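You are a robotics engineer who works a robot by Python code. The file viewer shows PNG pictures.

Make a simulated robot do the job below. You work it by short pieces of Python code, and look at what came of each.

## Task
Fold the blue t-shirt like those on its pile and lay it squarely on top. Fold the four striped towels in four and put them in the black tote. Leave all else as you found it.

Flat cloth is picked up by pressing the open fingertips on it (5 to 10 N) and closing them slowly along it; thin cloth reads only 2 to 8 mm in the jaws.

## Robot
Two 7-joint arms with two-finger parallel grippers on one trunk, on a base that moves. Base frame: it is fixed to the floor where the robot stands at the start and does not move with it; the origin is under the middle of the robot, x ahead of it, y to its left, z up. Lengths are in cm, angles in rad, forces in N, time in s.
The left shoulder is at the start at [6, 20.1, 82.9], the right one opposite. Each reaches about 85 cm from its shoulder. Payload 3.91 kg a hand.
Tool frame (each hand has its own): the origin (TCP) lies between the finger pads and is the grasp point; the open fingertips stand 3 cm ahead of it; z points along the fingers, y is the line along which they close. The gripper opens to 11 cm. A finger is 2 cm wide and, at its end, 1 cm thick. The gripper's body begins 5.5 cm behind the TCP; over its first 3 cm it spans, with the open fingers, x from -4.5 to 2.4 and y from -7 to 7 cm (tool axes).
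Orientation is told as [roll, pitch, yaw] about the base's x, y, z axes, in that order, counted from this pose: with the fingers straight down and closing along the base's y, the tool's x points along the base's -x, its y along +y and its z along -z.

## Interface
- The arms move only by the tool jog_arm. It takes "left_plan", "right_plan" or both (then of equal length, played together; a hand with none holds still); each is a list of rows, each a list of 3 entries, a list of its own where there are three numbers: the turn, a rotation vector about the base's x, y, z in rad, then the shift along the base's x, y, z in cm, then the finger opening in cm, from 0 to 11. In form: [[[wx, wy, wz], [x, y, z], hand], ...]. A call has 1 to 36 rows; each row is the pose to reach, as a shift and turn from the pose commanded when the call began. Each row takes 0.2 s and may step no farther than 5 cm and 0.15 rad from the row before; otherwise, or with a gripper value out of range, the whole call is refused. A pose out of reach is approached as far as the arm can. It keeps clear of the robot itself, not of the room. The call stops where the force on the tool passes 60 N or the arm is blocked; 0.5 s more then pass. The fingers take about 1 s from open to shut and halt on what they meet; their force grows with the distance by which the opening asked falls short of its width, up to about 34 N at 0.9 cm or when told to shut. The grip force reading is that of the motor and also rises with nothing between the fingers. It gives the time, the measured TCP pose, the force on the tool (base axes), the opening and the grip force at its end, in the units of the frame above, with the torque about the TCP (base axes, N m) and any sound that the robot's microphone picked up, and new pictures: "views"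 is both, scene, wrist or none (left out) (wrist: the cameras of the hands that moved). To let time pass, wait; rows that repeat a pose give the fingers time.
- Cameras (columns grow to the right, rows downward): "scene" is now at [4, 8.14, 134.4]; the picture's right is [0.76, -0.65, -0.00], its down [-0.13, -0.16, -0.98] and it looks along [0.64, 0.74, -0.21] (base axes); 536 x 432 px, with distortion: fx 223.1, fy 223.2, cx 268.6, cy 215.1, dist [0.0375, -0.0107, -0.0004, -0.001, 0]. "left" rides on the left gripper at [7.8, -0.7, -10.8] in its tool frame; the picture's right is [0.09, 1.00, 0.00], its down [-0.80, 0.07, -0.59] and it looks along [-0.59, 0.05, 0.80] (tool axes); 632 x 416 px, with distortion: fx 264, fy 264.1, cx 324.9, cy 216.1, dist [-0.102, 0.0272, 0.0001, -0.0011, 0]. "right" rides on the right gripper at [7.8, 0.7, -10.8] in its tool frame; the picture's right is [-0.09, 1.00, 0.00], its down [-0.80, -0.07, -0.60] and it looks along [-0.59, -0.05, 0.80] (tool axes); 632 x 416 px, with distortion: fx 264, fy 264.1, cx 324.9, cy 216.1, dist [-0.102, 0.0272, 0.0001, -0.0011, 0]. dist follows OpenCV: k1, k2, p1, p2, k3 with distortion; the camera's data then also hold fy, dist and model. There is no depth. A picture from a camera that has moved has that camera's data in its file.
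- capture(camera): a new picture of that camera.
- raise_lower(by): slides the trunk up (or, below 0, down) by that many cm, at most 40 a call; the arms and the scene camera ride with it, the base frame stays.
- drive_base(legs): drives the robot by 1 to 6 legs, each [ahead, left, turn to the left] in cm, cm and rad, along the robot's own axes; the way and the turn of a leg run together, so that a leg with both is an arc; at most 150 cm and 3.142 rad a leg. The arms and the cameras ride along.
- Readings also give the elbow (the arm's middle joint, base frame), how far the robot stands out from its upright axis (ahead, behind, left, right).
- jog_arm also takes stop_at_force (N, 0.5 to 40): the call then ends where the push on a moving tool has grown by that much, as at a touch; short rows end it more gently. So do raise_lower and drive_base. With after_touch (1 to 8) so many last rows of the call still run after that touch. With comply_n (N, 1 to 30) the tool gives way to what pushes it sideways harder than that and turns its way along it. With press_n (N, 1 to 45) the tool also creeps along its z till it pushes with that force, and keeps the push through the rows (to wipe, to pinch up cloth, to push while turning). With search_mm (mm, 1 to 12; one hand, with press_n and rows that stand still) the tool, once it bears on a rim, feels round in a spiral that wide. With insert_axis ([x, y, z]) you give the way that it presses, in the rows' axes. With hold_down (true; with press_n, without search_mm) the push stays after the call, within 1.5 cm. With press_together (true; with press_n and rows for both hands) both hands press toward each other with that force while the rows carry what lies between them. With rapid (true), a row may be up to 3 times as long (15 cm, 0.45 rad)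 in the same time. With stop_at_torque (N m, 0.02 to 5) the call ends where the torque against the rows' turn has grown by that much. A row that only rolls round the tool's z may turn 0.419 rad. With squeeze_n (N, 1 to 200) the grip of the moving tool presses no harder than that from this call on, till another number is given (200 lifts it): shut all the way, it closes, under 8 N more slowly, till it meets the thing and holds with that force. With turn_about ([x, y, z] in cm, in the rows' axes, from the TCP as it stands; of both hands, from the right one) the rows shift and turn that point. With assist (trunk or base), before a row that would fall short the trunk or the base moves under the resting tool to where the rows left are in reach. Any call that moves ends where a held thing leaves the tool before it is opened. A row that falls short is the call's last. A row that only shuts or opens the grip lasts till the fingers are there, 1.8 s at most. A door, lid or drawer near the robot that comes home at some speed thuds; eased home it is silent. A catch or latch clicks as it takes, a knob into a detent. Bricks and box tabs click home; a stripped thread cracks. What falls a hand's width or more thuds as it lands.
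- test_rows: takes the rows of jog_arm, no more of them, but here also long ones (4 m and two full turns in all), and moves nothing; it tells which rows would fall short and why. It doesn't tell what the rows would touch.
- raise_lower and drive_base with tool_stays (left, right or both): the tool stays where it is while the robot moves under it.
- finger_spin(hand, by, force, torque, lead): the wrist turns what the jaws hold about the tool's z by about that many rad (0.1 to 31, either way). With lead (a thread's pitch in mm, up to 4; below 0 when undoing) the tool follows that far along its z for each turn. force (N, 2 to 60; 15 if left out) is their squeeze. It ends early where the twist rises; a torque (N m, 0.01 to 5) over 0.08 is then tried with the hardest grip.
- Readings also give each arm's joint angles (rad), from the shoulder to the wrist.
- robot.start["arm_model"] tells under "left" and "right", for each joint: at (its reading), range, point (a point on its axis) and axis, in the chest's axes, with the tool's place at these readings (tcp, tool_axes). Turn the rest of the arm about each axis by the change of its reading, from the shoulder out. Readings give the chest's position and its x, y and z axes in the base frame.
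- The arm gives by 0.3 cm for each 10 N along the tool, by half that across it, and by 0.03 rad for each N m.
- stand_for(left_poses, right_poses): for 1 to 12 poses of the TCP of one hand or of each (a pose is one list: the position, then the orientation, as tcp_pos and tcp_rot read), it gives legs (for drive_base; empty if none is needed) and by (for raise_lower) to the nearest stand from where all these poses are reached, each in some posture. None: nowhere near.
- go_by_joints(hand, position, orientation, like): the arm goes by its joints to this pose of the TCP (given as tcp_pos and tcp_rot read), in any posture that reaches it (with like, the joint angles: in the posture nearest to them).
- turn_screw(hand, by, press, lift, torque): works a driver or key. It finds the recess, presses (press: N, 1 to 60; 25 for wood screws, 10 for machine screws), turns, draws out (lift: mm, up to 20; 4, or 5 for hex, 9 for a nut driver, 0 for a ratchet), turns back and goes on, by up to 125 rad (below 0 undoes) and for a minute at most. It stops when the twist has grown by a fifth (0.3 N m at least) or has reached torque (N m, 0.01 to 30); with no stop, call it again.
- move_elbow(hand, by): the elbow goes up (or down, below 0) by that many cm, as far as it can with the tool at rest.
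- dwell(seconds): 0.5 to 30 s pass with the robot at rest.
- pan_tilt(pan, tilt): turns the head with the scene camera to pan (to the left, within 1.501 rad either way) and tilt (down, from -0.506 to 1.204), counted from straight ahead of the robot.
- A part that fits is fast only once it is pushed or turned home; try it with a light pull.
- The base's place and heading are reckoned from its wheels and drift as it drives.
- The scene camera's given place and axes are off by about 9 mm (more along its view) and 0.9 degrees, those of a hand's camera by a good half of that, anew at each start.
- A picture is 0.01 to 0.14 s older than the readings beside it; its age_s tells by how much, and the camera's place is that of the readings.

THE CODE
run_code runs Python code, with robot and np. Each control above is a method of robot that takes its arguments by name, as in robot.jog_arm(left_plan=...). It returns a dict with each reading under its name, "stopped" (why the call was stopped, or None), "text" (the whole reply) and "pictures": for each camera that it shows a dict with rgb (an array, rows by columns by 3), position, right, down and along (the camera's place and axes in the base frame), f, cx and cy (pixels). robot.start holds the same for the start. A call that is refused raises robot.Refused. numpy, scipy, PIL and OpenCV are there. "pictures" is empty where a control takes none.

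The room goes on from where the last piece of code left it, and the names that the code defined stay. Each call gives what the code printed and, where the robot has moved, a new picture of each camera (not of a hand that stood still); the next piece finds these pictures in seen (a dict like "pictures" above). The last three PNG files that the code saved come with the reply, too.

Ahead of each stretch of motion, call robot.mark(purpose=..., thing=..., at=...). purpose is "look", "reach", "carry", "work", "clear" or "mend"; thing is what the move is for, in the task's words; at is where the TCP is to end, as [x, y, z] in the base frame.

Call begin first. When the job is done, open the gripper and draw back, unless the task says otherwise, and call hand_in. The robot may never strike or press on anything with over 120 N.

Request:
begin()

```text
The code runs in /workdir/runs/start0.
time: 0.0
left_tcp_pos: [31.63, 42.51, 99.86]
left_tcp_rot: [-0.002, 0.003, 0.0]
left_force: [0.0, 0.0, 0.0]
left_wrist_torque: [0.0, 0.0, 0.0]
left_finger_gap: 10.99
left_grip_force: 0.2
left_joint angles: [0.284, -0.087, -0.017, 1.36, -0.342, 1.754, -0.386]
left_elbow: [3.1, 30.9, 114.8]
right_tcp_pos: [30.89, 0.85, 99.94]
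right_tcp_rot: [-0.002, 0.002, -0.002]
right_force: [0.0, 0.0, 0.0]
right_wrist_torque: [0.0, 0.0, 0.0]
right_finger_gap: 10.99
right_grip_force: 0.0
right_joint angles: [-0.894, 0.3, 0.033, 1.405, -0.22, 1.717, 0.929]
right_elbow: [12.3, -23.9, 115.9]
trunk travel left (down, up): [-27.3, 31.7]
robot x, y, heading: [-0.12, 0.02, 0.0]
stands out: [36.0, 29.0, 50.0, 31.0]
chest position: [0.08, 0.07, 82.9]
chest axes: [[1.0, 0.0, -0.0009], [0.0, 1.0, -0.0008], [0.0009, 0.0008, 1.0]]
head pan, tilt: [0.862, 0.206]
at 0 s; pictures: scene, right, left
```

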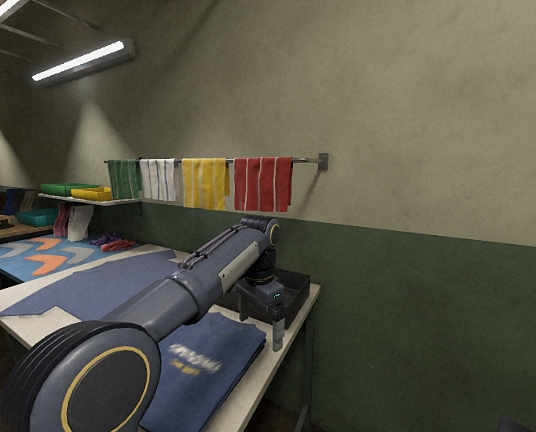

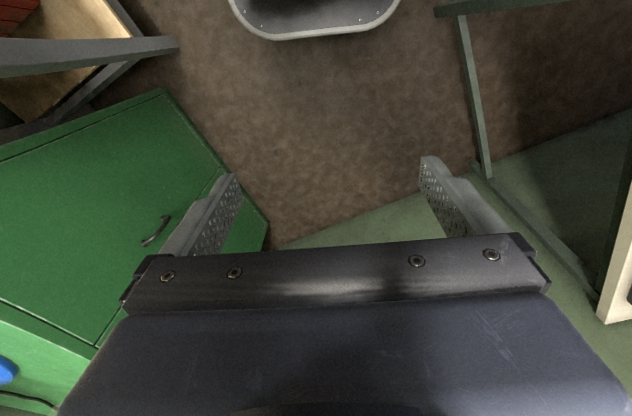

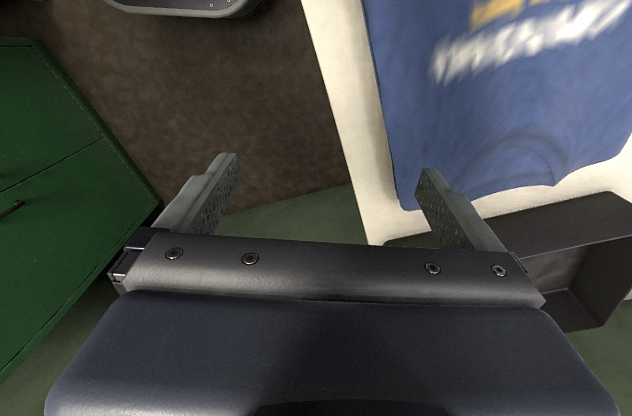

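```python
import pprint
for k,v in robot.start.items():
    if k not in('pictures','text'): print(k, v)
for k,p in robot.start['pictures'].items():
    print(k,{a:b for a,b in p.items() if a!='rgb'})
from PIL import Image
def save(p,name,s=2):
    im=Image.fromarray(np.asarray(p['rgb']).astype(np.uint8)); im=im.resize((im.width*s,im.height*s),Image.LANCZOS); im.save(name)
robot.mark(purpose='look',thing='table with t-shirt and pile',at=[31.6,42.5,99.9])
r=robot.pan_tilt(pan=1.45,tilt=0.55)
print(r['text'])
P1=r['pictures']['scene']
save(P1,'a.png')
```

```text
stopped None
time 0.0
left_tcp_pos [31.63, 42.51, 99.86]
left_tcp_rot [-0.002, 0.003, 0.0]
left_force [0.0, 0.0, 0.0]
left_wrist_torque [0.0, 0.0, 0.0]
left_finger_gap 10.99
left_grip_force 0.2
left_joint angles [0.284, -0.087, -0.017, 1.36, -0.342, 1.754, -0.386]
left_elbow [3.1, 30.9, 114.8]
right_tcp_pos [30.89, 0.85, 99.94]
right_tcp_rot [-0.002, 0.002, -0.002]
right_force [0.0, 0.0, 0.0]
right_wrist_torque [0.0, 0.0, 0.0]
right_finger_gap 10.99
right_grip_force 0.0
right_joint angles [-0.894, 0.3, 0.033, 1.405, -0.22, 1.717, 0.929]
right_elbow [12.3, -23.9, 115.9]
trunk travel left (down, up) [-27.3, 31.7]
robot x, y, heading [-0.12, 0.02, 0.0]
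stands out [36.0, 29.0, 50.0, 31.0]
chest position [0.08, 0.07, 82.9]
chest axes [[1.0, 0.0, -0.0009], [0.0, 1.0, -0.0008], [0.0009, 0.0008, 1.0]]
head pan, tilt [0.862, 0.206]
arm_model {'left': {'at': [0.28501, -0.08814, -0.01815, 1.35874, -0.34156, 1.75406, -0.38589], 'range': [[-2.25147, 2.25147], [-1.46608, 2.05949], [-2.56563, 2.56563], [0.03491, 2.6529], [-2.86234, 2.86234], [-2.00713, 2.00713], [-3.00197, 3.00197]], 'point': [[5.94, 14.57, -15.08], [5.92, 20.07, 0.04], [5.06, 23.29, 9.62], [3.04, 30.8, 31.97], [12.14, 34.49, 33.77], [31.47, 42.33, 37.61], [31.46, 42.34, 30.61]], 'axis': [[-0.0009, 0.3421, 0.9397], [-0.2808, 0.9018, -0.3286], [0.0854, -0.3175, -0.9444], [-0.2982, 0.8963, -0.3283], [-0.9115, -0.3695, -0.1809], [-0.3759, 0.9267, 0.0012], [0.0017, -0.0006, 1.0]], 'slides': [False, False, False, False, False, False, False], 'tcp': [31.44, 42.34, 17.11], 'tool_axes': [[-1.0, 0.0006, 0.0017], [0.0006, 1.0, 0.0006], [-0.0017, 0.0006, -1.0]]}, 'right': {'at': [-0.89396, 0.3002, 0.03403, 1.40516, -0.21974, 1.7181, 0.92852], 'range': [[-2.25147, 2.25147], [-1.46608, 2.05949], [-2.56563, 2.56563], [0.03491, 2.6529], [-2.86234, 2.86234], [-2.00713, 2.00713], [-3.00197, 3.00197]], 'point': [[5.94, -14.68, -15.1], [5.92, -20.21, 0.01], [7.79, -21.34, 9.91], [12.15, -23.99, 33.02], [18.08, -16.1, 34.49], [30.68, 0.68, 37.62], [30.69, 0.68, 30.62]], 'axis': [[0.0009, 0.3437, -0.9391], [-0.7798, 0.5882, 0.2145], [0.1842, -0.1119, 0.9765], [-0.7997, 0.5606, 0.2151], [0.5941, 0.7908, 0.1474], [-0.7995, 0.6007, -0.0006], [0.0008, 0.0002, -1.0]], 'slides': [False, False, False, False, False, False, False], 'tcp': [30.7, 0.68, 17.12], 'tool_axes': [[-1.0, 0.0021, -0.0008], [0.0021, 1.0, 0.0002], [0.0008, 0.0002, -1.0]]}}
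scene {'position': array([  4.  ,   8.14, 134.4 ]), 'right': array([ 7.595e-01, -6.505e-01, -2.000e-04]), 'down': array([-0.1339, -0.156 , -0.9786]), 'along': array([ 0.6365,  0.7433, -0.2056]), 'f': 223.1, 'cx': 268.6, 'cy': 215.1, 'fy': 223.2, 'dist': array([ 0.0375, -0.0107, -0.0004, -0.001 ,  0.    ]), 'model': 'radial', 'age_s': 0.013}
right {'position': array([ 23.14,   1.6 , 110.74]), 'right': array([0.0904, 0.9959, 0.0012]), 'down': array([ 0.802 , -0.0735,  0.5928]), 'along': array([ 0.5904, -0.0526, -0.8054]), 'f': 264.0, 'cx': 324.9, 'cy': 216.1, 'fy': 264.1, 'dist': array([-1.02e-01,  2.72e-02,  1.00e-04, -1.10e-03,  0.00e+00]), 'model': 'radial', 'age_s': 0.027}
left {'position': array([ 23.91,  41.78, 110.75]), 'right': array([-0.0868,  0.9963,  0.0021]), 'down': array([0.8038, 0.0688, 0.591 ]), 'along': array([ 0.5886,  0.053 , -0.8067]), 'f': 264.0, 'cx': 324.9, 'cy': 216.1, 'fy': 264.1, 'dist': array([-1.02e-01,  2.72e-02,  1.00e-04, -1.10e-03,  0.00e+00]), 'model': 'radial', 'age_s': 0.029}
time: 1.4
left_tcp_pos: [31.66, 42.52, 99.87]
left_tcp_rot: [-0.002, 0.005, 0.0]
left_force: [-0.1, 0.1, -0.1]
left_wrist_torque: [-0.02, -0.01, 0.0]
left_finger_gap: 10.99
left_grip_force: 0.0
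left_joint angles: [0.284, -0.087, -0.017, 1.356, -0.34, 1.756, -0.386]
left_elbow: [3.2, 30.9, 114.8]
right_tcp_pos: [30.88, 0.88, 99.93]
right_tcp_rot: [-0.002, 0.002, -0.002]
right_force: [0.0, 0.0, -0.1]
right_wrist_torque: [0.01, 0.01, 0.0]
right_finger_gap: 10.99
right_grip_force: 0.1
right_joint angles: [-0.894, 0.302, 0.035, 1.403, -0.22, 1.719, 0.929]
right_elbow: [12.3, -23.9, 115.9]
trunk travel left (down, up): [-27.3, 31.7]
robot x, y, heading: [-0.12, 0.02, 0.0]
stands out: [36.0, 29.0, 50.0, 31.0]
chest position: [0.08, 0.07, 82.9]
chest axes: [[1.0, 0.0, -0.0009], [0.0, 1.0, -0.0008], [0.0009, 0.0008, 1.0]]
head pan, tilt: [1.449, 0.55]
at 1 s; pictures: scene, a.png
```

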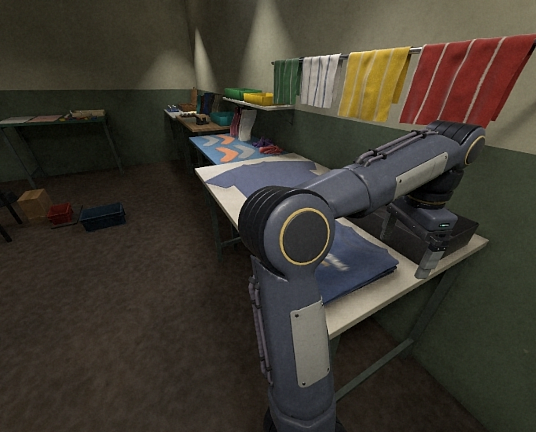

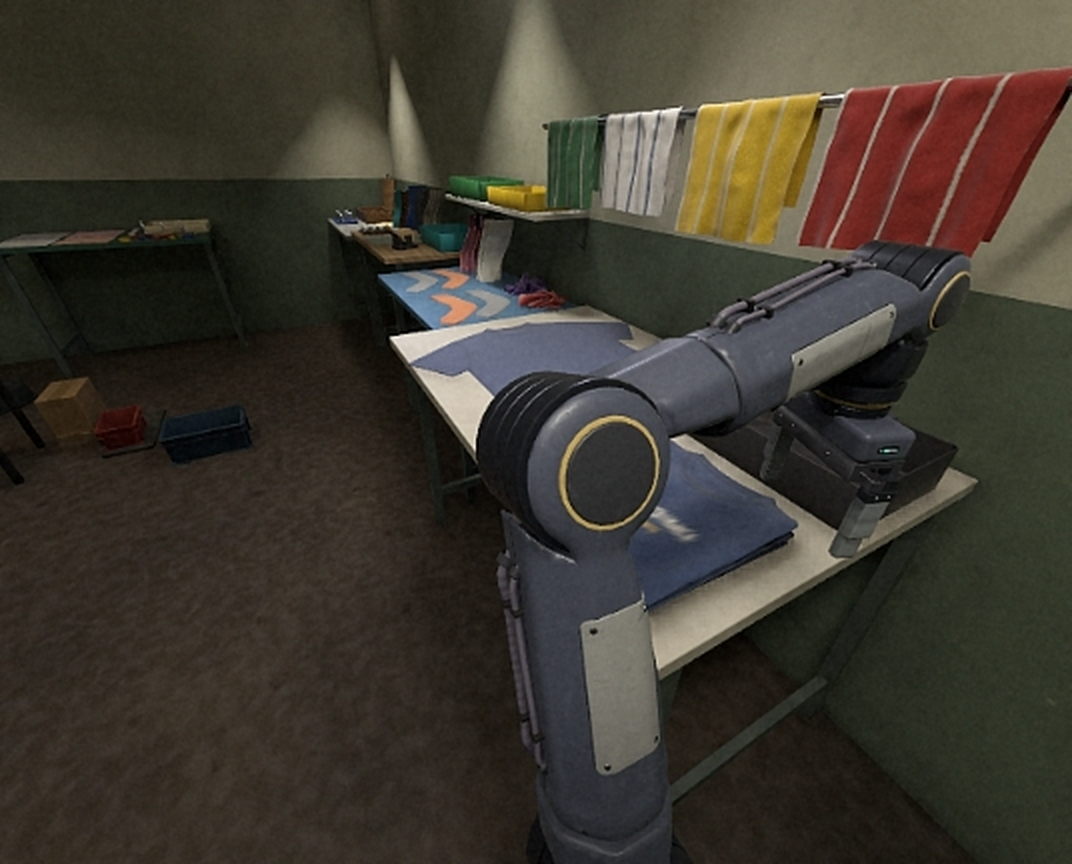

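```python
import cv2
from scipy.spatial.transform import Rotation as Rot
def K(p): return np.array([[p['f'],0,p['cx']],[0,p.get('fy',p['f']),p['cy']],[0,0,1.]])
def ray(p,u,v):
    x=cv2.undistortPointsIter(np.array([[[u,v]]],float),K(p),np.array(p['dist'],float),None,None,(cv2.TERM_CRITERIA_COUNT|cv2.TERM_CRITERIA_EPS,100,1e-9))[0,0]
    d=np.array(p['right'])*x[0]+np.array(p['down'])*x[1]+np.array(p['along'])
    return np.array(p['position'],float),d/np.linalg.norm(d)
def onz(p,u,v,z):
    o,d=ray(p,u,v); return o+d*(z-o[2])/d[2]
def proj(p,X):
    X=np.atleast_2d(np.array(X,float))-p['position']
    c=np.stack([X@p['right'],X@p['down'],X@p['along']],1)
    x=c[:,0]/c[:,2];y=c[:,1]/c[:,2];k1,k2,p1,p2,k3=p['dist'];r2=x*x+y*y
    f=1+k1*r2+k2*r2*r2+k3*r2**3
    xd=x*f+2*p1*x*y+p2*(r2+2*x*x); yd=y*f+p1*(r2+2*y*y)+2*p2*x*y
    out=np.stack([xd*p['f']+p['cx'],yd*p.get('fy',p['f'])+p['cy']],1)
    out[(c[:,2]<=0)|(r2>4)]=-1000
    return out
def tri(obs):
    A=np.zeros((3,3));b=np.zeros(3);rs=[]
    for p,u,v in obs:
        o,d=ray(p,u,v);M=np.eye(3)-np.outer(d,d);A+=M;b+=M@o;rs.append((o,M))
    X=np.linalg.solve(A,b)
    return X,[float(np.linalg.norm(M@(X-o))) for o,M in rs]
def crop(p,name,x0,y0,x1,y1,s=4,gain=1.0,grid=20):
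    from PIL import ImageDraw
    a=np.asarray(p['rgb']).astype(float)
    a=(255*(a/255)**(1/gain)).clip(0,255).astype(np.uint8)
    im=Image.fromarray(a).crop((x0,y0,x1,y1)).resize(((x1-x0)*s,(y1-y0)*s),Image.BICUBIC)
    d=ImageDraw.Draw(im)
    if grid:
        for x in range(-(-x0//grid)*grid,x1,grid):
            d.line([((x-x0+.5)*s,0),((x-x0+.5)*s,8)],fill=(255,255,0)); d.text(((x-x0+.5)*s+2,8),str(x),fill=(255,255,0))
        for y in range(-(-y0//grid)*grid,y1,grid):
            d.line([(0,(y-y0+.5)*s),(8,(y-y0+.5)*s)],fill=(255,255,0)); d.text((10,(y-y0+.5)*s-5),str(y),fill=(255,255,0))
    im.save(name)
S0=robot.start['pictures']['scene'];L0=robot.start['pictures']['left'];R0=robot.start['pictures']['right']
# table far right corner
print(tri([(P1,488.5,240.5),(S0,321,286)]))
print('pile corner',tri([(P1,398,264),(S0,267,335),(L0,403,210)]))
for z in (75,80,85):
    print(z,[onz(P1,*q,z).round(1) for q in [(488.5,240.5),(332,336),(195,169),(295,154)]], onz(L0,370,246,z),onz(L0,301,0,z))
save(S0,'a.png');save(L0,'b.png');save(R0,'c.png')
```

```text
(array([91.32213037, 69.39815836, 76.09683003]), [0.051332212961614124, 0.05133221296161496])
pile corner (array([41.01955299, 52.68941943, 85.3960126 ]), [0.3666611674596989, 0.5992706016088423, 0.24696325992230614])
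75 [array([93.1, 70.5, 75. ]), array([18.1, 40.4, 75. ]), array([-35.1, 168.9,  75. ]), array([ 43.9, 196.4,  75. ])] [56.08073896 52.99491368 75.        ] [21.08099757 39.01374053 75.        ]
80 [array([84.6, 65.1, 80. ]), array([16.4, 37.7, 80. ]), array([-32.1, 154.6,  80. ]), array([ 39.8, 179.7,  80. ])] [51.58133491 51.42639429 80.        ] [21.47666225 39.40062997 80.        ]
85 [array([76.2, 59.7, 85. ]), array([14.6, 35. , 85. ]), array([-29.1, 140.4,  85. ]), array([ 35.7, 163. ,  85. ])] [47.08193086 49.85787489 85.        ] [21.87232692 39.7875194  85.        ]
at 1 s; pictures: a.png, b.png, c.png
```

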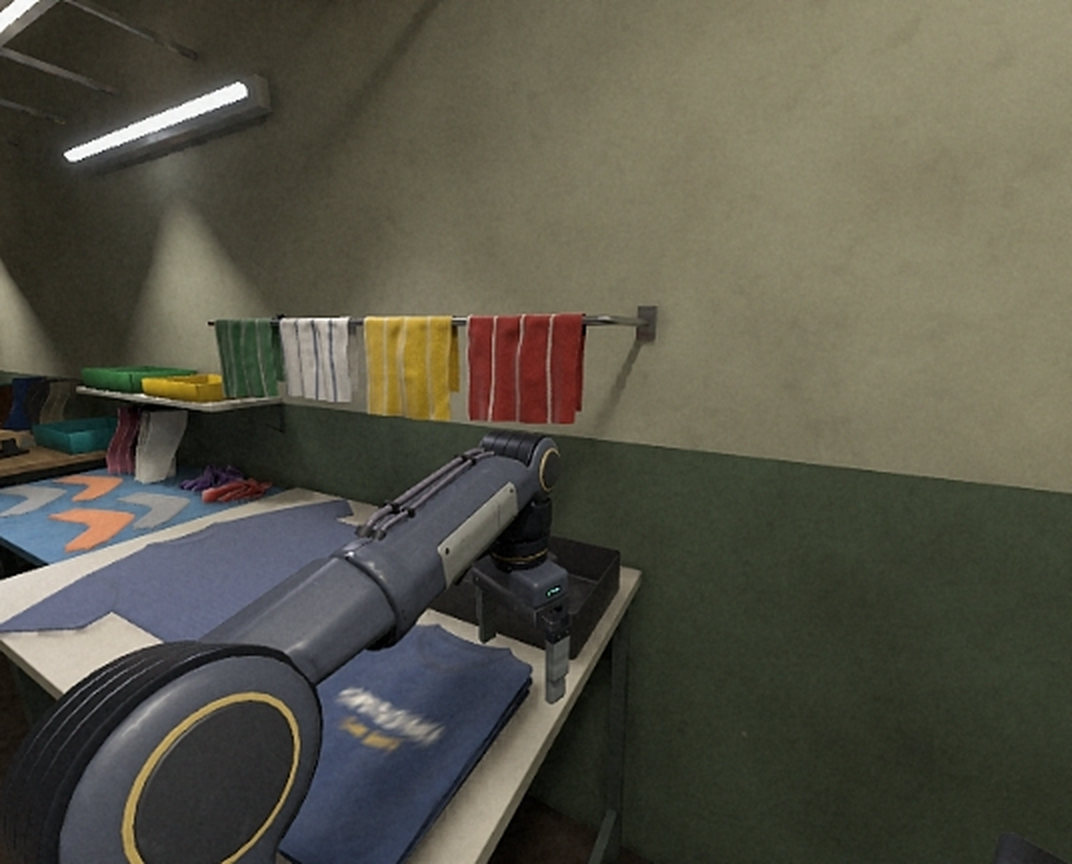

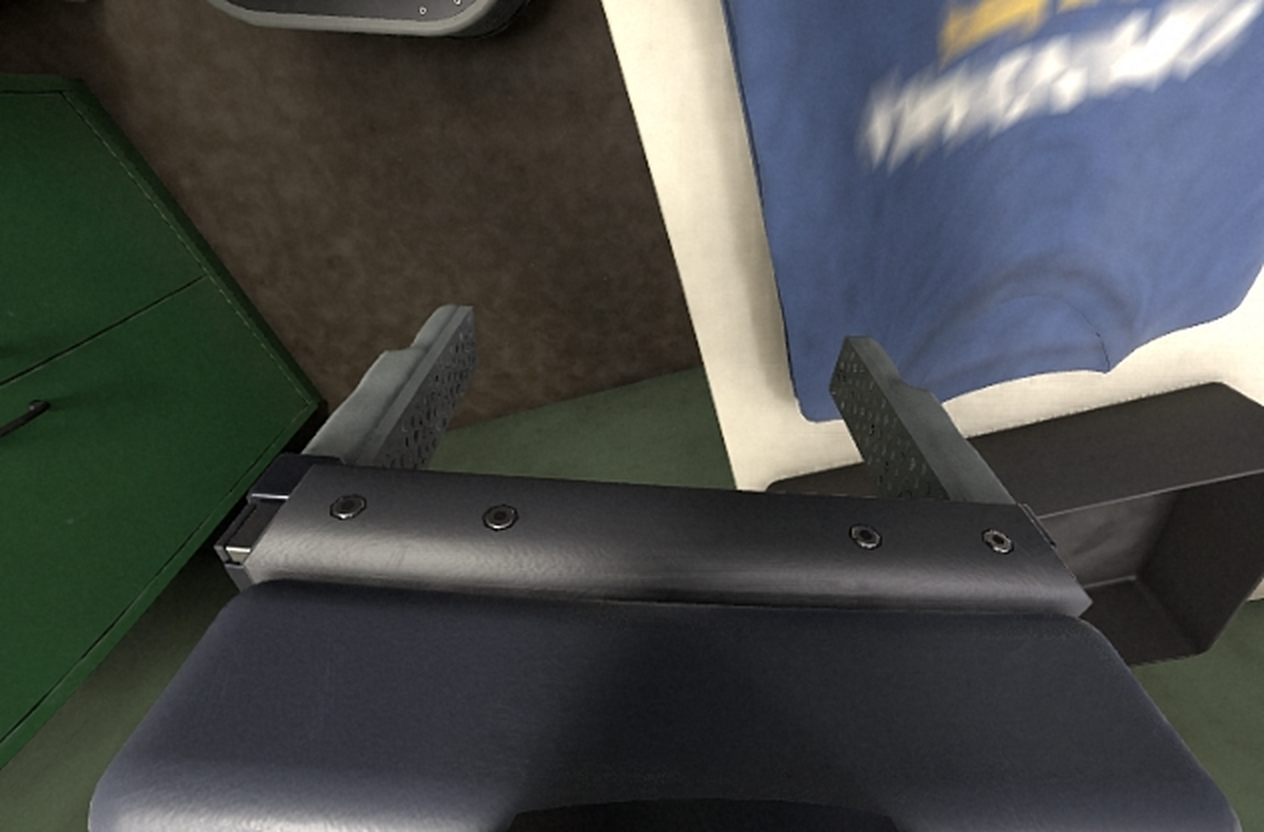

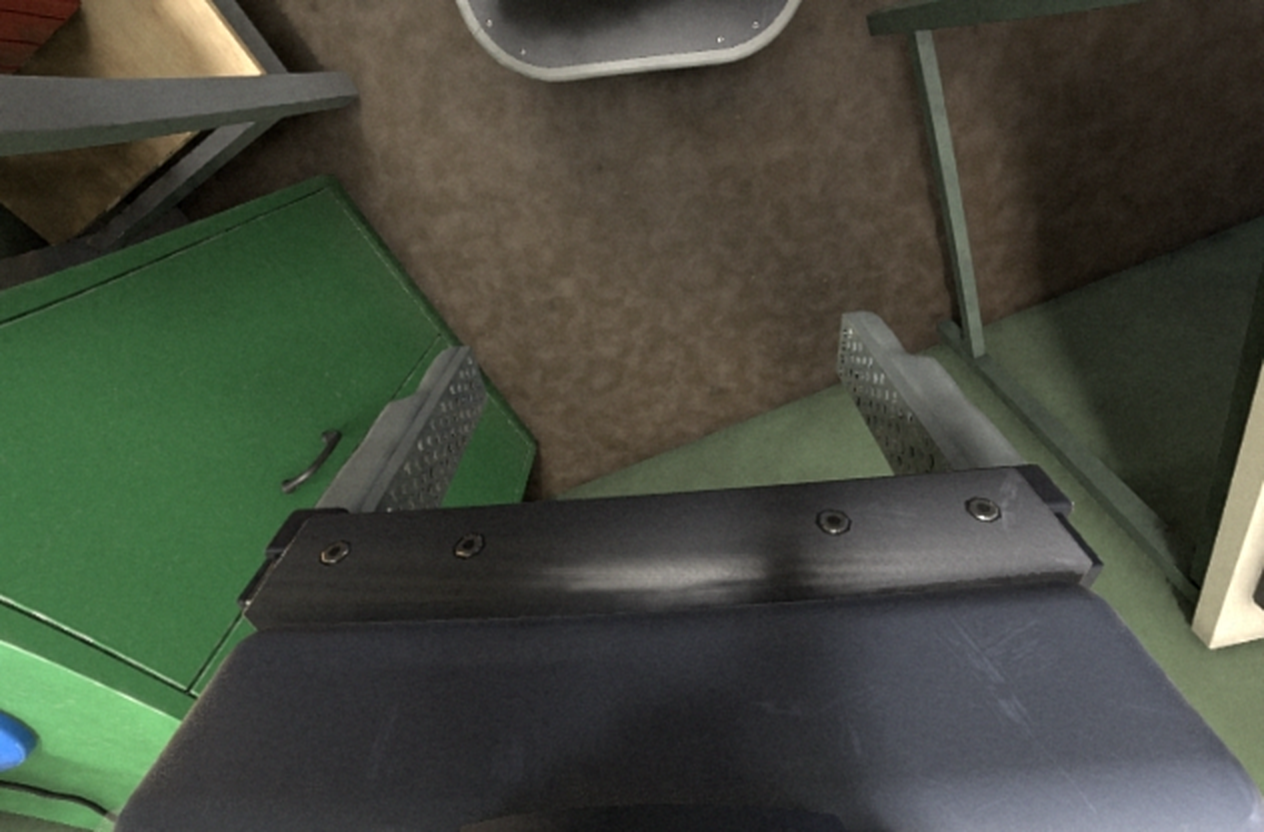

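```python
for z in (10,20,30): print(z,[onz(R0,*q,z).round(1) for q in [(275,40),(350,34),(230,0),(400,0)]])
print('leg',onz(R0,436,12,0),onz(R0,470,163,0),'chair',onz(R0,177,45,0),'cab',onz(R0,165,88,0))
r=robot.pan_tilt(pan=1.5,tilt=1.0)
P2=r['pictures']['scene']
crop(P2,'a.png',0,0,536,432,2,1.5,40)
print({a:b for a,b in P2.items() if a!='rgb'})
```

```text
10 [array([ 24.1, -14.7,  10. ]), array([24.7,  9.8, 10. ]), array([ 11.7, -26.6,  10. ]), array([16.6, 25.7, 10. ])]
20 [array([ 24. , -13.1,  20. ]), array([24.5,  9. , 20. ]), array([ 12.9, -23.8,  20. ]), array([17.2, 23.3, 20. ])]
30 [array([ 23.9, -11.5,  30. ]), array([24.4,  8.2, 30. ]), array([ 14., -21.,  30.]), array([17.9, 20.9, 30. ])]
leg [20.09587222 40.90226404  0.        ] [79.77902871 64.88296473  0.        ] chair [ 21.35665078 -52.77090805   0.        ] cab [ 35.18688438 -63.46051106   0.        ]
{'position': array([ -2.35,   7.74, 126.76]), 'right': array([ 9.975e-01, -7.000e-02, -9.000e-04]), 'down': array([-0.0594, -0.8399, -0.5395]), 'along': array([ 0.037 ,  0.5383, -0.842 ]), 'f': 223.1, 'cx': 268.6, 'cy': 215.1, 'fy': 223.2, 'dist': array([ 0.0375, -0.0107, -0.0004, -0.001 ,  0.    ]), 'model': 'radial', 'age_s': 0.04}
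at 3 s; pictures: scene, a.png
```

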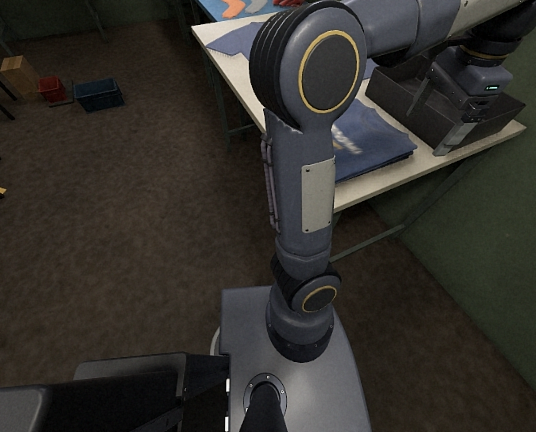

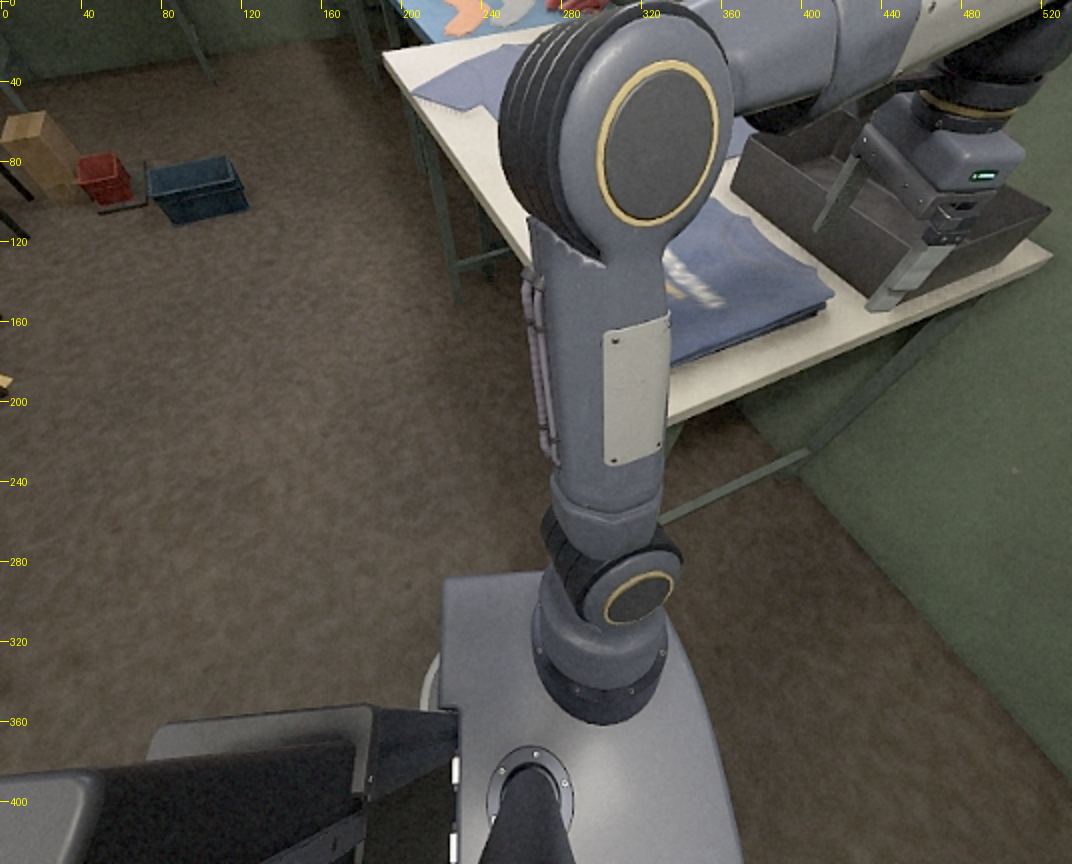

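```python
for z in (80,81,82):
    pts=[onz(P2,*q,z) for q in [(191.5,26),(264,132),(334,208),(526,127.5)]]
    print(z,[p.round(1) for p in pts])
    d=pts[0]-pts[1]; e=pts[3]-pts[2]
    print(np.degrees(np.arctan2(d[1],d[0]))-90,np.degrees(np.arctan2(e[1],e[0])))
print('legs',onz(P2,228,150,0),onz(P2,402,230,0))
print('chest front',[onz(P2,*q,64).round(1) for q in [(222,289),(333,310),(360,390),(371,431)]])
print(tri([(P2,526,127.5),(P1,488.5,240.5),(S0,321,286),(R0,606,324)]))
print(tri([(P2,416,147),(P1,398,264),(S0,267,335),(L0,403,210)]))
```

```text
80 [array([-31.8, 156.2,  80. ]), array([ 0.5, 69.7, 80. ]), array([16.4, 38.6, 80. ]), array([84.1, 64.9, 80. ])]
20.48258980848837 21.234391447218055
81 [array([-31.2, 153. ,  81. ]), array([ 0.4, 68.4, 81. ]), array([16. , 37.9, 81. ]), array([82.2, 63.7, 81. ])]
20.48258980848837 21.234391447218055
82 [array([-30.6, 149.8,  82. ]), array([ 0.3, 67. , 82. ]), array([15.6, 37.3, 82. ]), array([80.4, 62.5, 82. ])]
20.48258980848837 21.23439144721805
legs [-25.71250939 154.74733432   0.        ] [8.76472797e+01 7.14304859e+01 1.42108547e-14]
chest front [array([-14. ,  24.7,  64. ]), array([15.1, 17.4, 64. ]), array([17.3,  1. , 64. ]), array([17.5, -5.5, 64. ])]
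(array([86.33036208, 66.25014744, 78.99128146]), [0.19151747591796406, 0.06447619075205889, 0.4114659747618413, 0.2639110870655268])
(array([40.83752743, 52.73175966, 85.4515335 ]), [0.47390919771034795, 0.2583181305504088, 0.7272811657201823, 0.18659154216648668])
at 3 s; pictures: none, as the robot has not moved
```

```python
robot.mark(purpose='reach',thing='blue t-shirt on the table',at=[-10,100,120])
r=robot.raise_lower(by=22)
print(r['stopped'],r['chest position'])
r=robot.drive_base(legs=[[-8,14,0.372],[0,76,0]])
print(r['text'])
r=robot.pan_tilt(pan=0,tilt=0.85)
P3=r['pictures']['scene']
crop(P3,'a.png',0,0,536,432,2,1.2,40)
```

```text
None [0.1, 0.09, 104.91]
time: 11.4
left_tcp_pos: [-23.19, 134.19, 121.84]
left_tcp_rot: [-0.002, 0.005, 0.367]
left_force: [0.0, 0.0, -0.1]
left_wrist_torque: [-0.01, 0.01, -0.01]
left_finger_gap: 10.99
left_grip_force: 0.0
left_joint angles: [0.291, -0.087, -0.014, 1.358, -0.34, 1.754, -0.387]
left_elbow: [-45.6, 113.1, 136.9]
right_tcp_pos: [-8.92, 95.05, 121.94]
right_tcp_rot: [-0.004, 0.002, 0.365]
right_force: [0.0, 0.1, 0.0]
right_wrist_torque: [-0.01, 0.0, 0.0]
right_finger_gap: 10.99
right_grip_force: 0.0
right_joint angles: [-0.897, 0.302, 0.03, 1.403, -0.218, 1.719, 0.929]
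right_elbow: [-17.4, 65.3, 137.9]
trunk travel left (down, up): [-49.3, 9.7]
robot x, y, heading: [-37.7, 82.89, 0.365]
stands out: [37.0, 29.0, 50.0, 31.0]
chest position: [-37.38, 83.23, 104.91]
chest axes: [[0.9332, 0.3593, -0.001], [-0.3593, 0.9332, -0.001], [0.0005, 0.0013, 1.0]]
head pan, tilt: [1.501, 1.0]
at 13 s; pictures: scene, right, left, a.png
```

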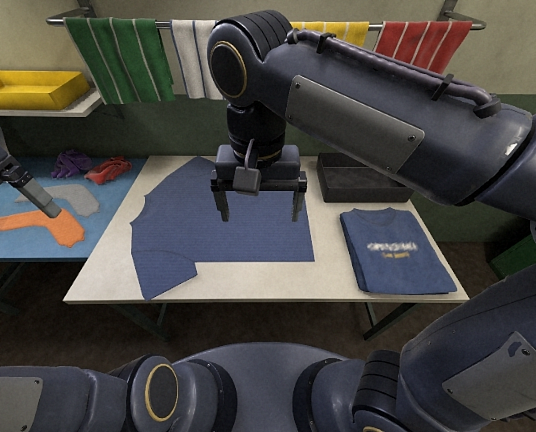

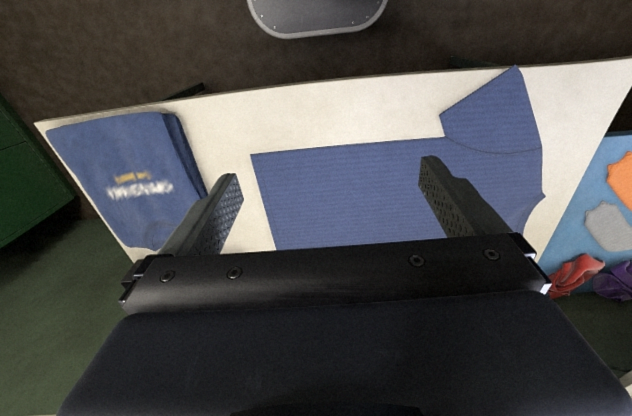

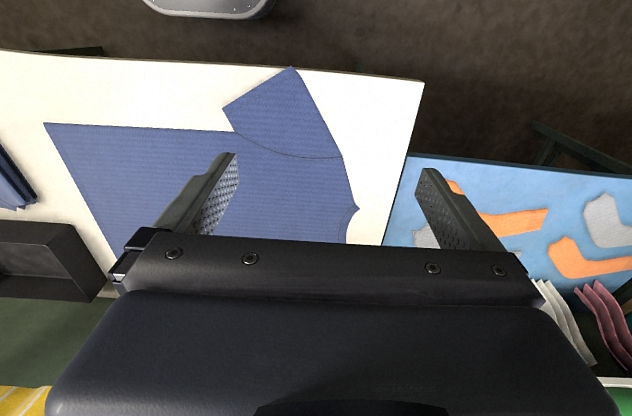

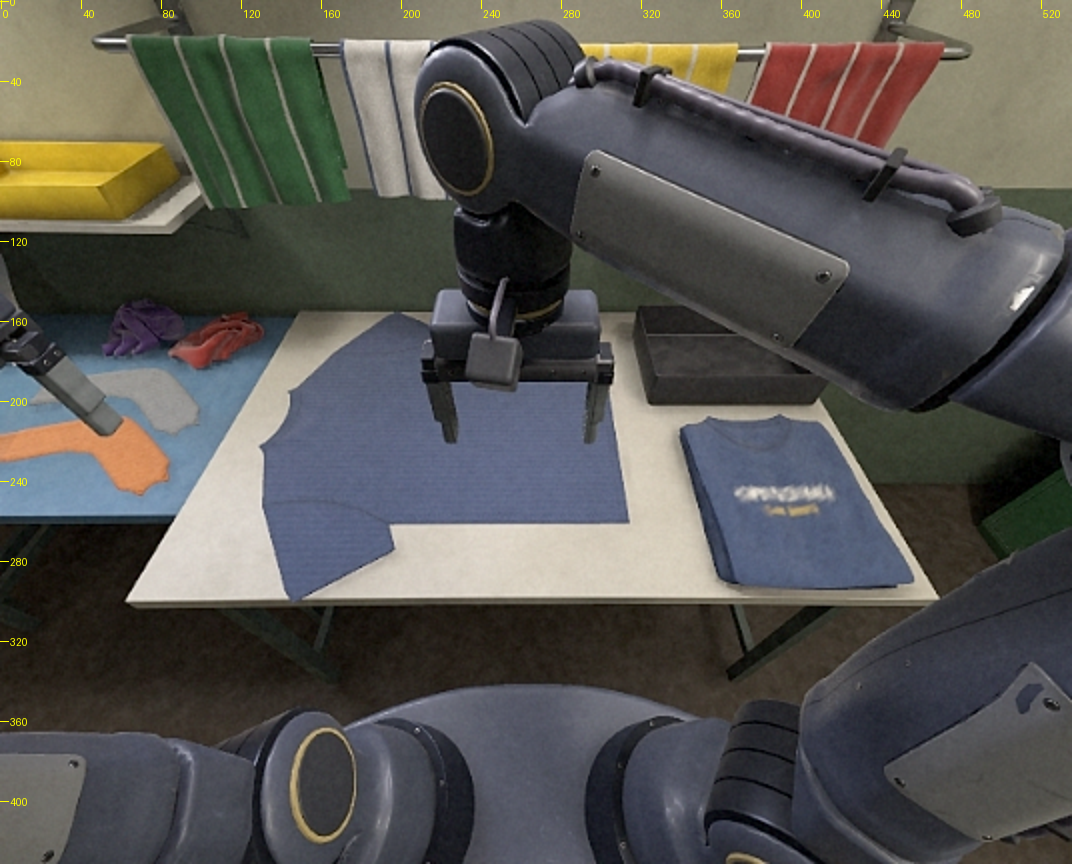

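```python
TH=0.365; OW=np.array([-37.7,82.89,0.])
RW=Rot.from_euler('z',TH).as_matrix()
def toW(X): return (np.array(X,float)-OW)@RW
def toB(X): return np.array(X,float)@RW.T+OW
def camW(p):
    q=dict(p); q['position']=toW(p['position'])
    for k in('right','down','along'): q[k]=np.array(p[k])@RW
    return q
S3=camW(P3);L3=camW(seen['left']);R3=camW(seen['right'])
print(S3['position'],L3['position'],R3['position'])
crop(S3,'a.png',50,140,330,320,4,1.2)
crop(S3,'b.png',300,140,490,310,6,1.4)
crop(R3,'c.png',20,80,260,280,5,1.4)
for n,o in dict(hem=[(S3,314,261),(R3,250.5,154),(L3,43,123)],
  slv=[(S3,197.5,274),(R3,439,115.5),(L3,222,107.5)],
  tip=[(S3,147,300),(R3,516,65),(L3,291,66.5)],
  neck=[(S3,130,223),(R3,545.5,196),(L3,360,208)],
  tcl=[(S3,62.5,301),(L3,424,82)],
  tcr=[(S3,469,299),(R3,33,123)]).items():
    X,e=tri(o);print(n,X.round(1),np.round(e,2), tri(o[1:])[0].round(1) if len(o)>2 else '')
```

```text
[  6.1086561    0.21359002 149.98      ] [ 24.14997337  41.96412261 132.76      ] [ 23.50065675   1.80003681 132.76      ]
hem [ 44.  -15.4  81.3] [0.98 0.23 0.89] [ 43.8 -15.8  80.4]
slv [39.  23.3 81.3] [1.12 0.53 1.1 ] [38.8 23.2 80.1]
tip [30.7 36.4 81.6] [1.03 0.64 0.85] [30.4 36.5 80.2]
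neck [60.1 53.5 81.3] [1.42 0.43 1.27] [60.1 53.8 80.1]
tcl [30.2 59.2 84.5] [0.53 0.53] 
tcr [ 32.4 -60.6  80.8] [0.39 0.39]
at 13 s; pictures: a.png, b.png, c.png
```

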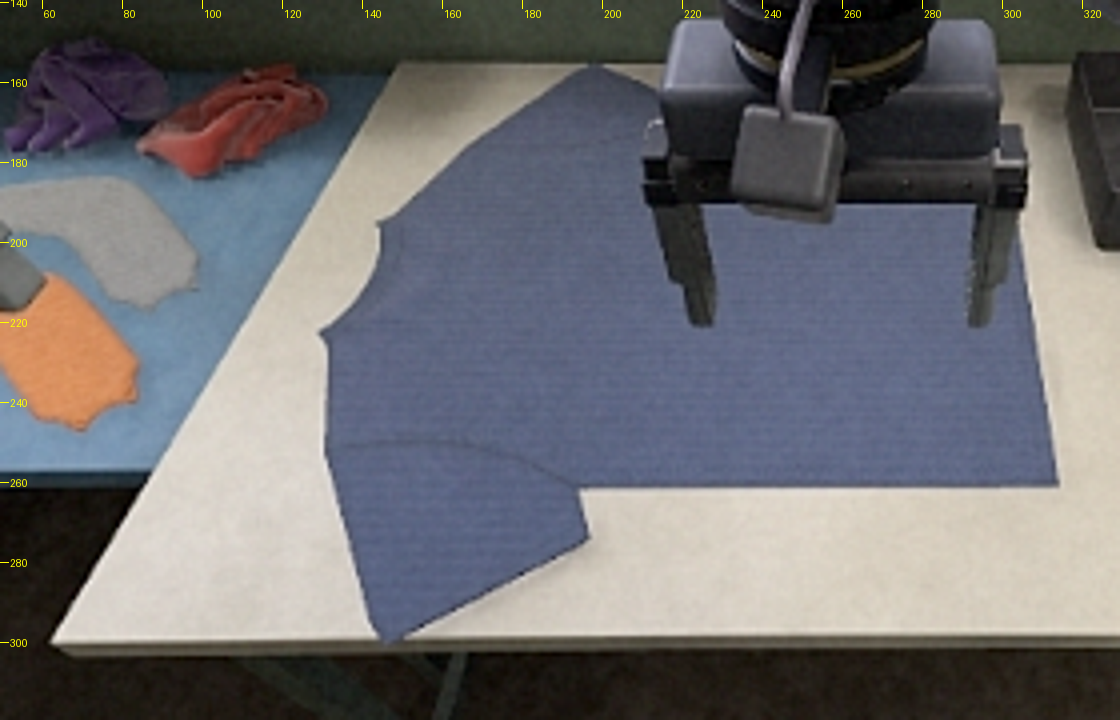

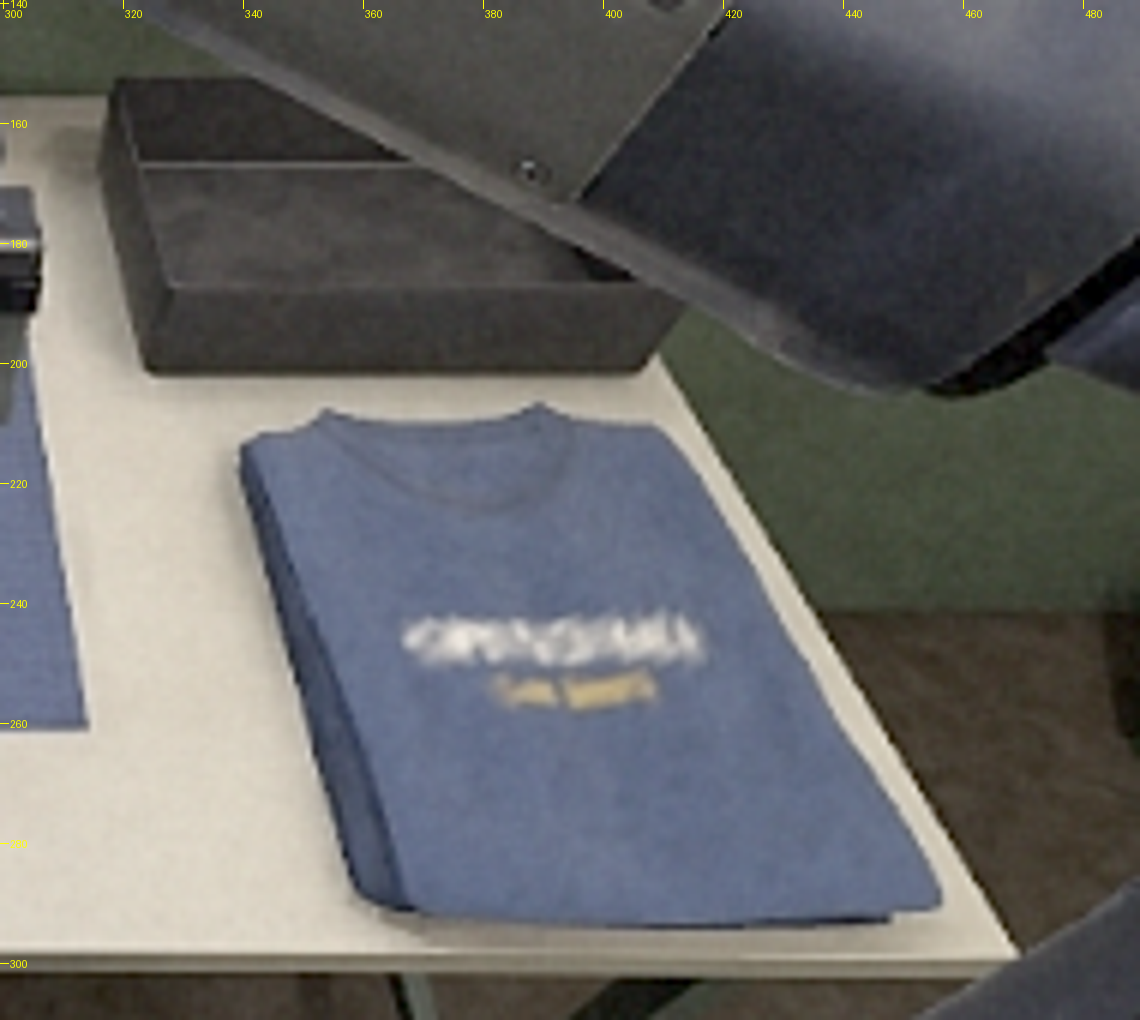

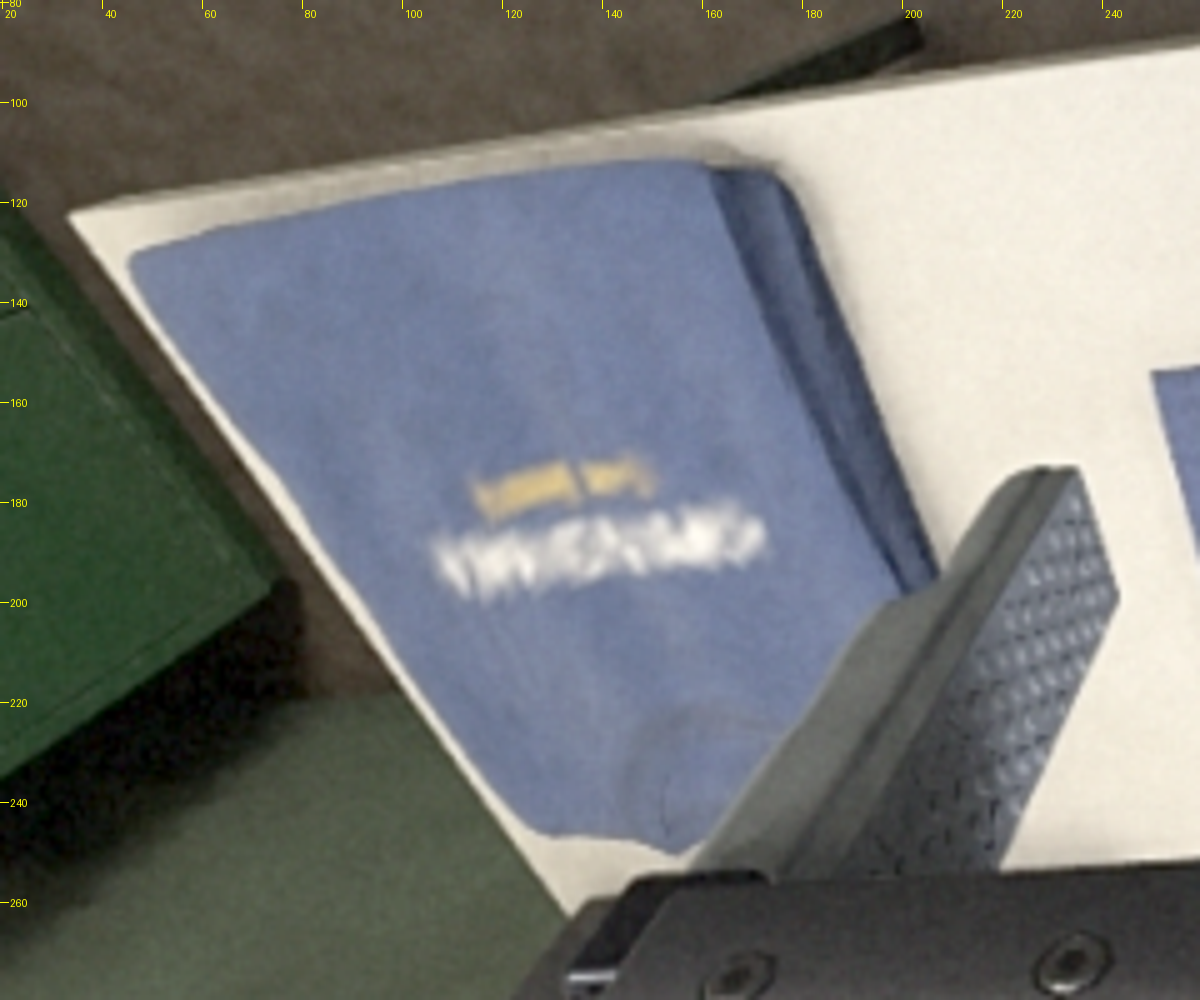

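```python
def Rtool(rpy):
    return Rot.from_euler('xyz',rpy).as_matrix()@np.diag([-1.,1,-1])
st=r
def poseW(st,h):
    return toW(st[h+'_tcp_pos']),RW.T@Rtool(st[h+'_tcp_rot'])
for h,c in(('left',L3),('right',R3)):
    p,R=poseW(st,h)
    pts=[p+R@np.array([x,y,3]) for x in(1,-1) for y in(-5.5,5.5)]
    print(h,p,proj(c,pts).round(1),proj(S3,pts).round(1))
crop(R3,'a.png',200,140,480,230,4,1.6)
crop(L3,'b.png',200,140,480,230,4,1.6)
from PIL import ImageDraw
def ortho(c,name,z=80.2,xr=(20,115),yr=(-70,70),s=8,gain=1.2,marks=(),grid=10):
    xs=np.arange(xr[1],xr[0],-1/s);ys=np.arange(yr[1],yr[0],-1/s)
    Y,X=np.meshgrid(ys,xs)
    uv=proj(c,np.stack([X.ravel(),Y.ravel(),np.full(X.size,z)],1)).astype(np.float32)
    im=cv2.remap(np.asarray(c['rgb']).astype(np.uint8),uv[:,0].reshape(X.shape),uv[:,1].reshape(X.shape),cv2.INTER_CUBIC)
    raw=im
    im=Image.fromarray((255*(im/255.)**(1/gain)).astype(np.uint8));d=ImageDraw.Draw(im)
    for x in range(int(np.ceil(xr[0]/grid)*grid),int(xr[1]),grid):
        d.text((2,(xr[1]-x)*s-5),str(x),fill=(255,0,0))
        for y in range(int(np.ceil(yr[0]/grid)*grid),int(yr[1]),grid):
            u,v=(yr[1]-y)*s,(xr[1]-x)*s
            d.line([(u-3,v),(u+3,v)],fill=(255,0,0));d.line([(u,v-3),(u,v+3)],fill=(255,0,0))
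    for y in range(int(np.ceil(yr[0]/grid)*grid),int(yr[1]),grid): d.text(((yr[1]-y)*s-6,2),str(y),fill=(255,0,0))
    for m in marks:
        u,v=(yr[1]-m[1])*s,(xr[1]-m[0])*s; d.ellipse([u-4,v-4,u+4,v+4],outline=(0,255,0))
    if name: im.save(name)
    return raw
_=ortho(S3,'c.png')
```

```text
left [ 31.87003908  42.69671075 121.86      ] [[231.1 161.2]
 [418.5 175.9]
 [234.8 191. ]
 [409.5 203.7]] [[ 55.4 225.3]
 [-10.3 225.4]
 [ 62.5 216.6]
 [ -1.1 216.6]]
right [ 31.22898977   1.0414403  121.95      ] [[229.4 176.6]
 [417.4 161.3]
 [238.6 204.5]
 [413.9 191.1]] [[295.3 228. ]
 [232.7 228. ]
 [294.4 219.3]
 [233.9 219.3]]
at 13 s; pictures: a.png, b.png, c.png
```

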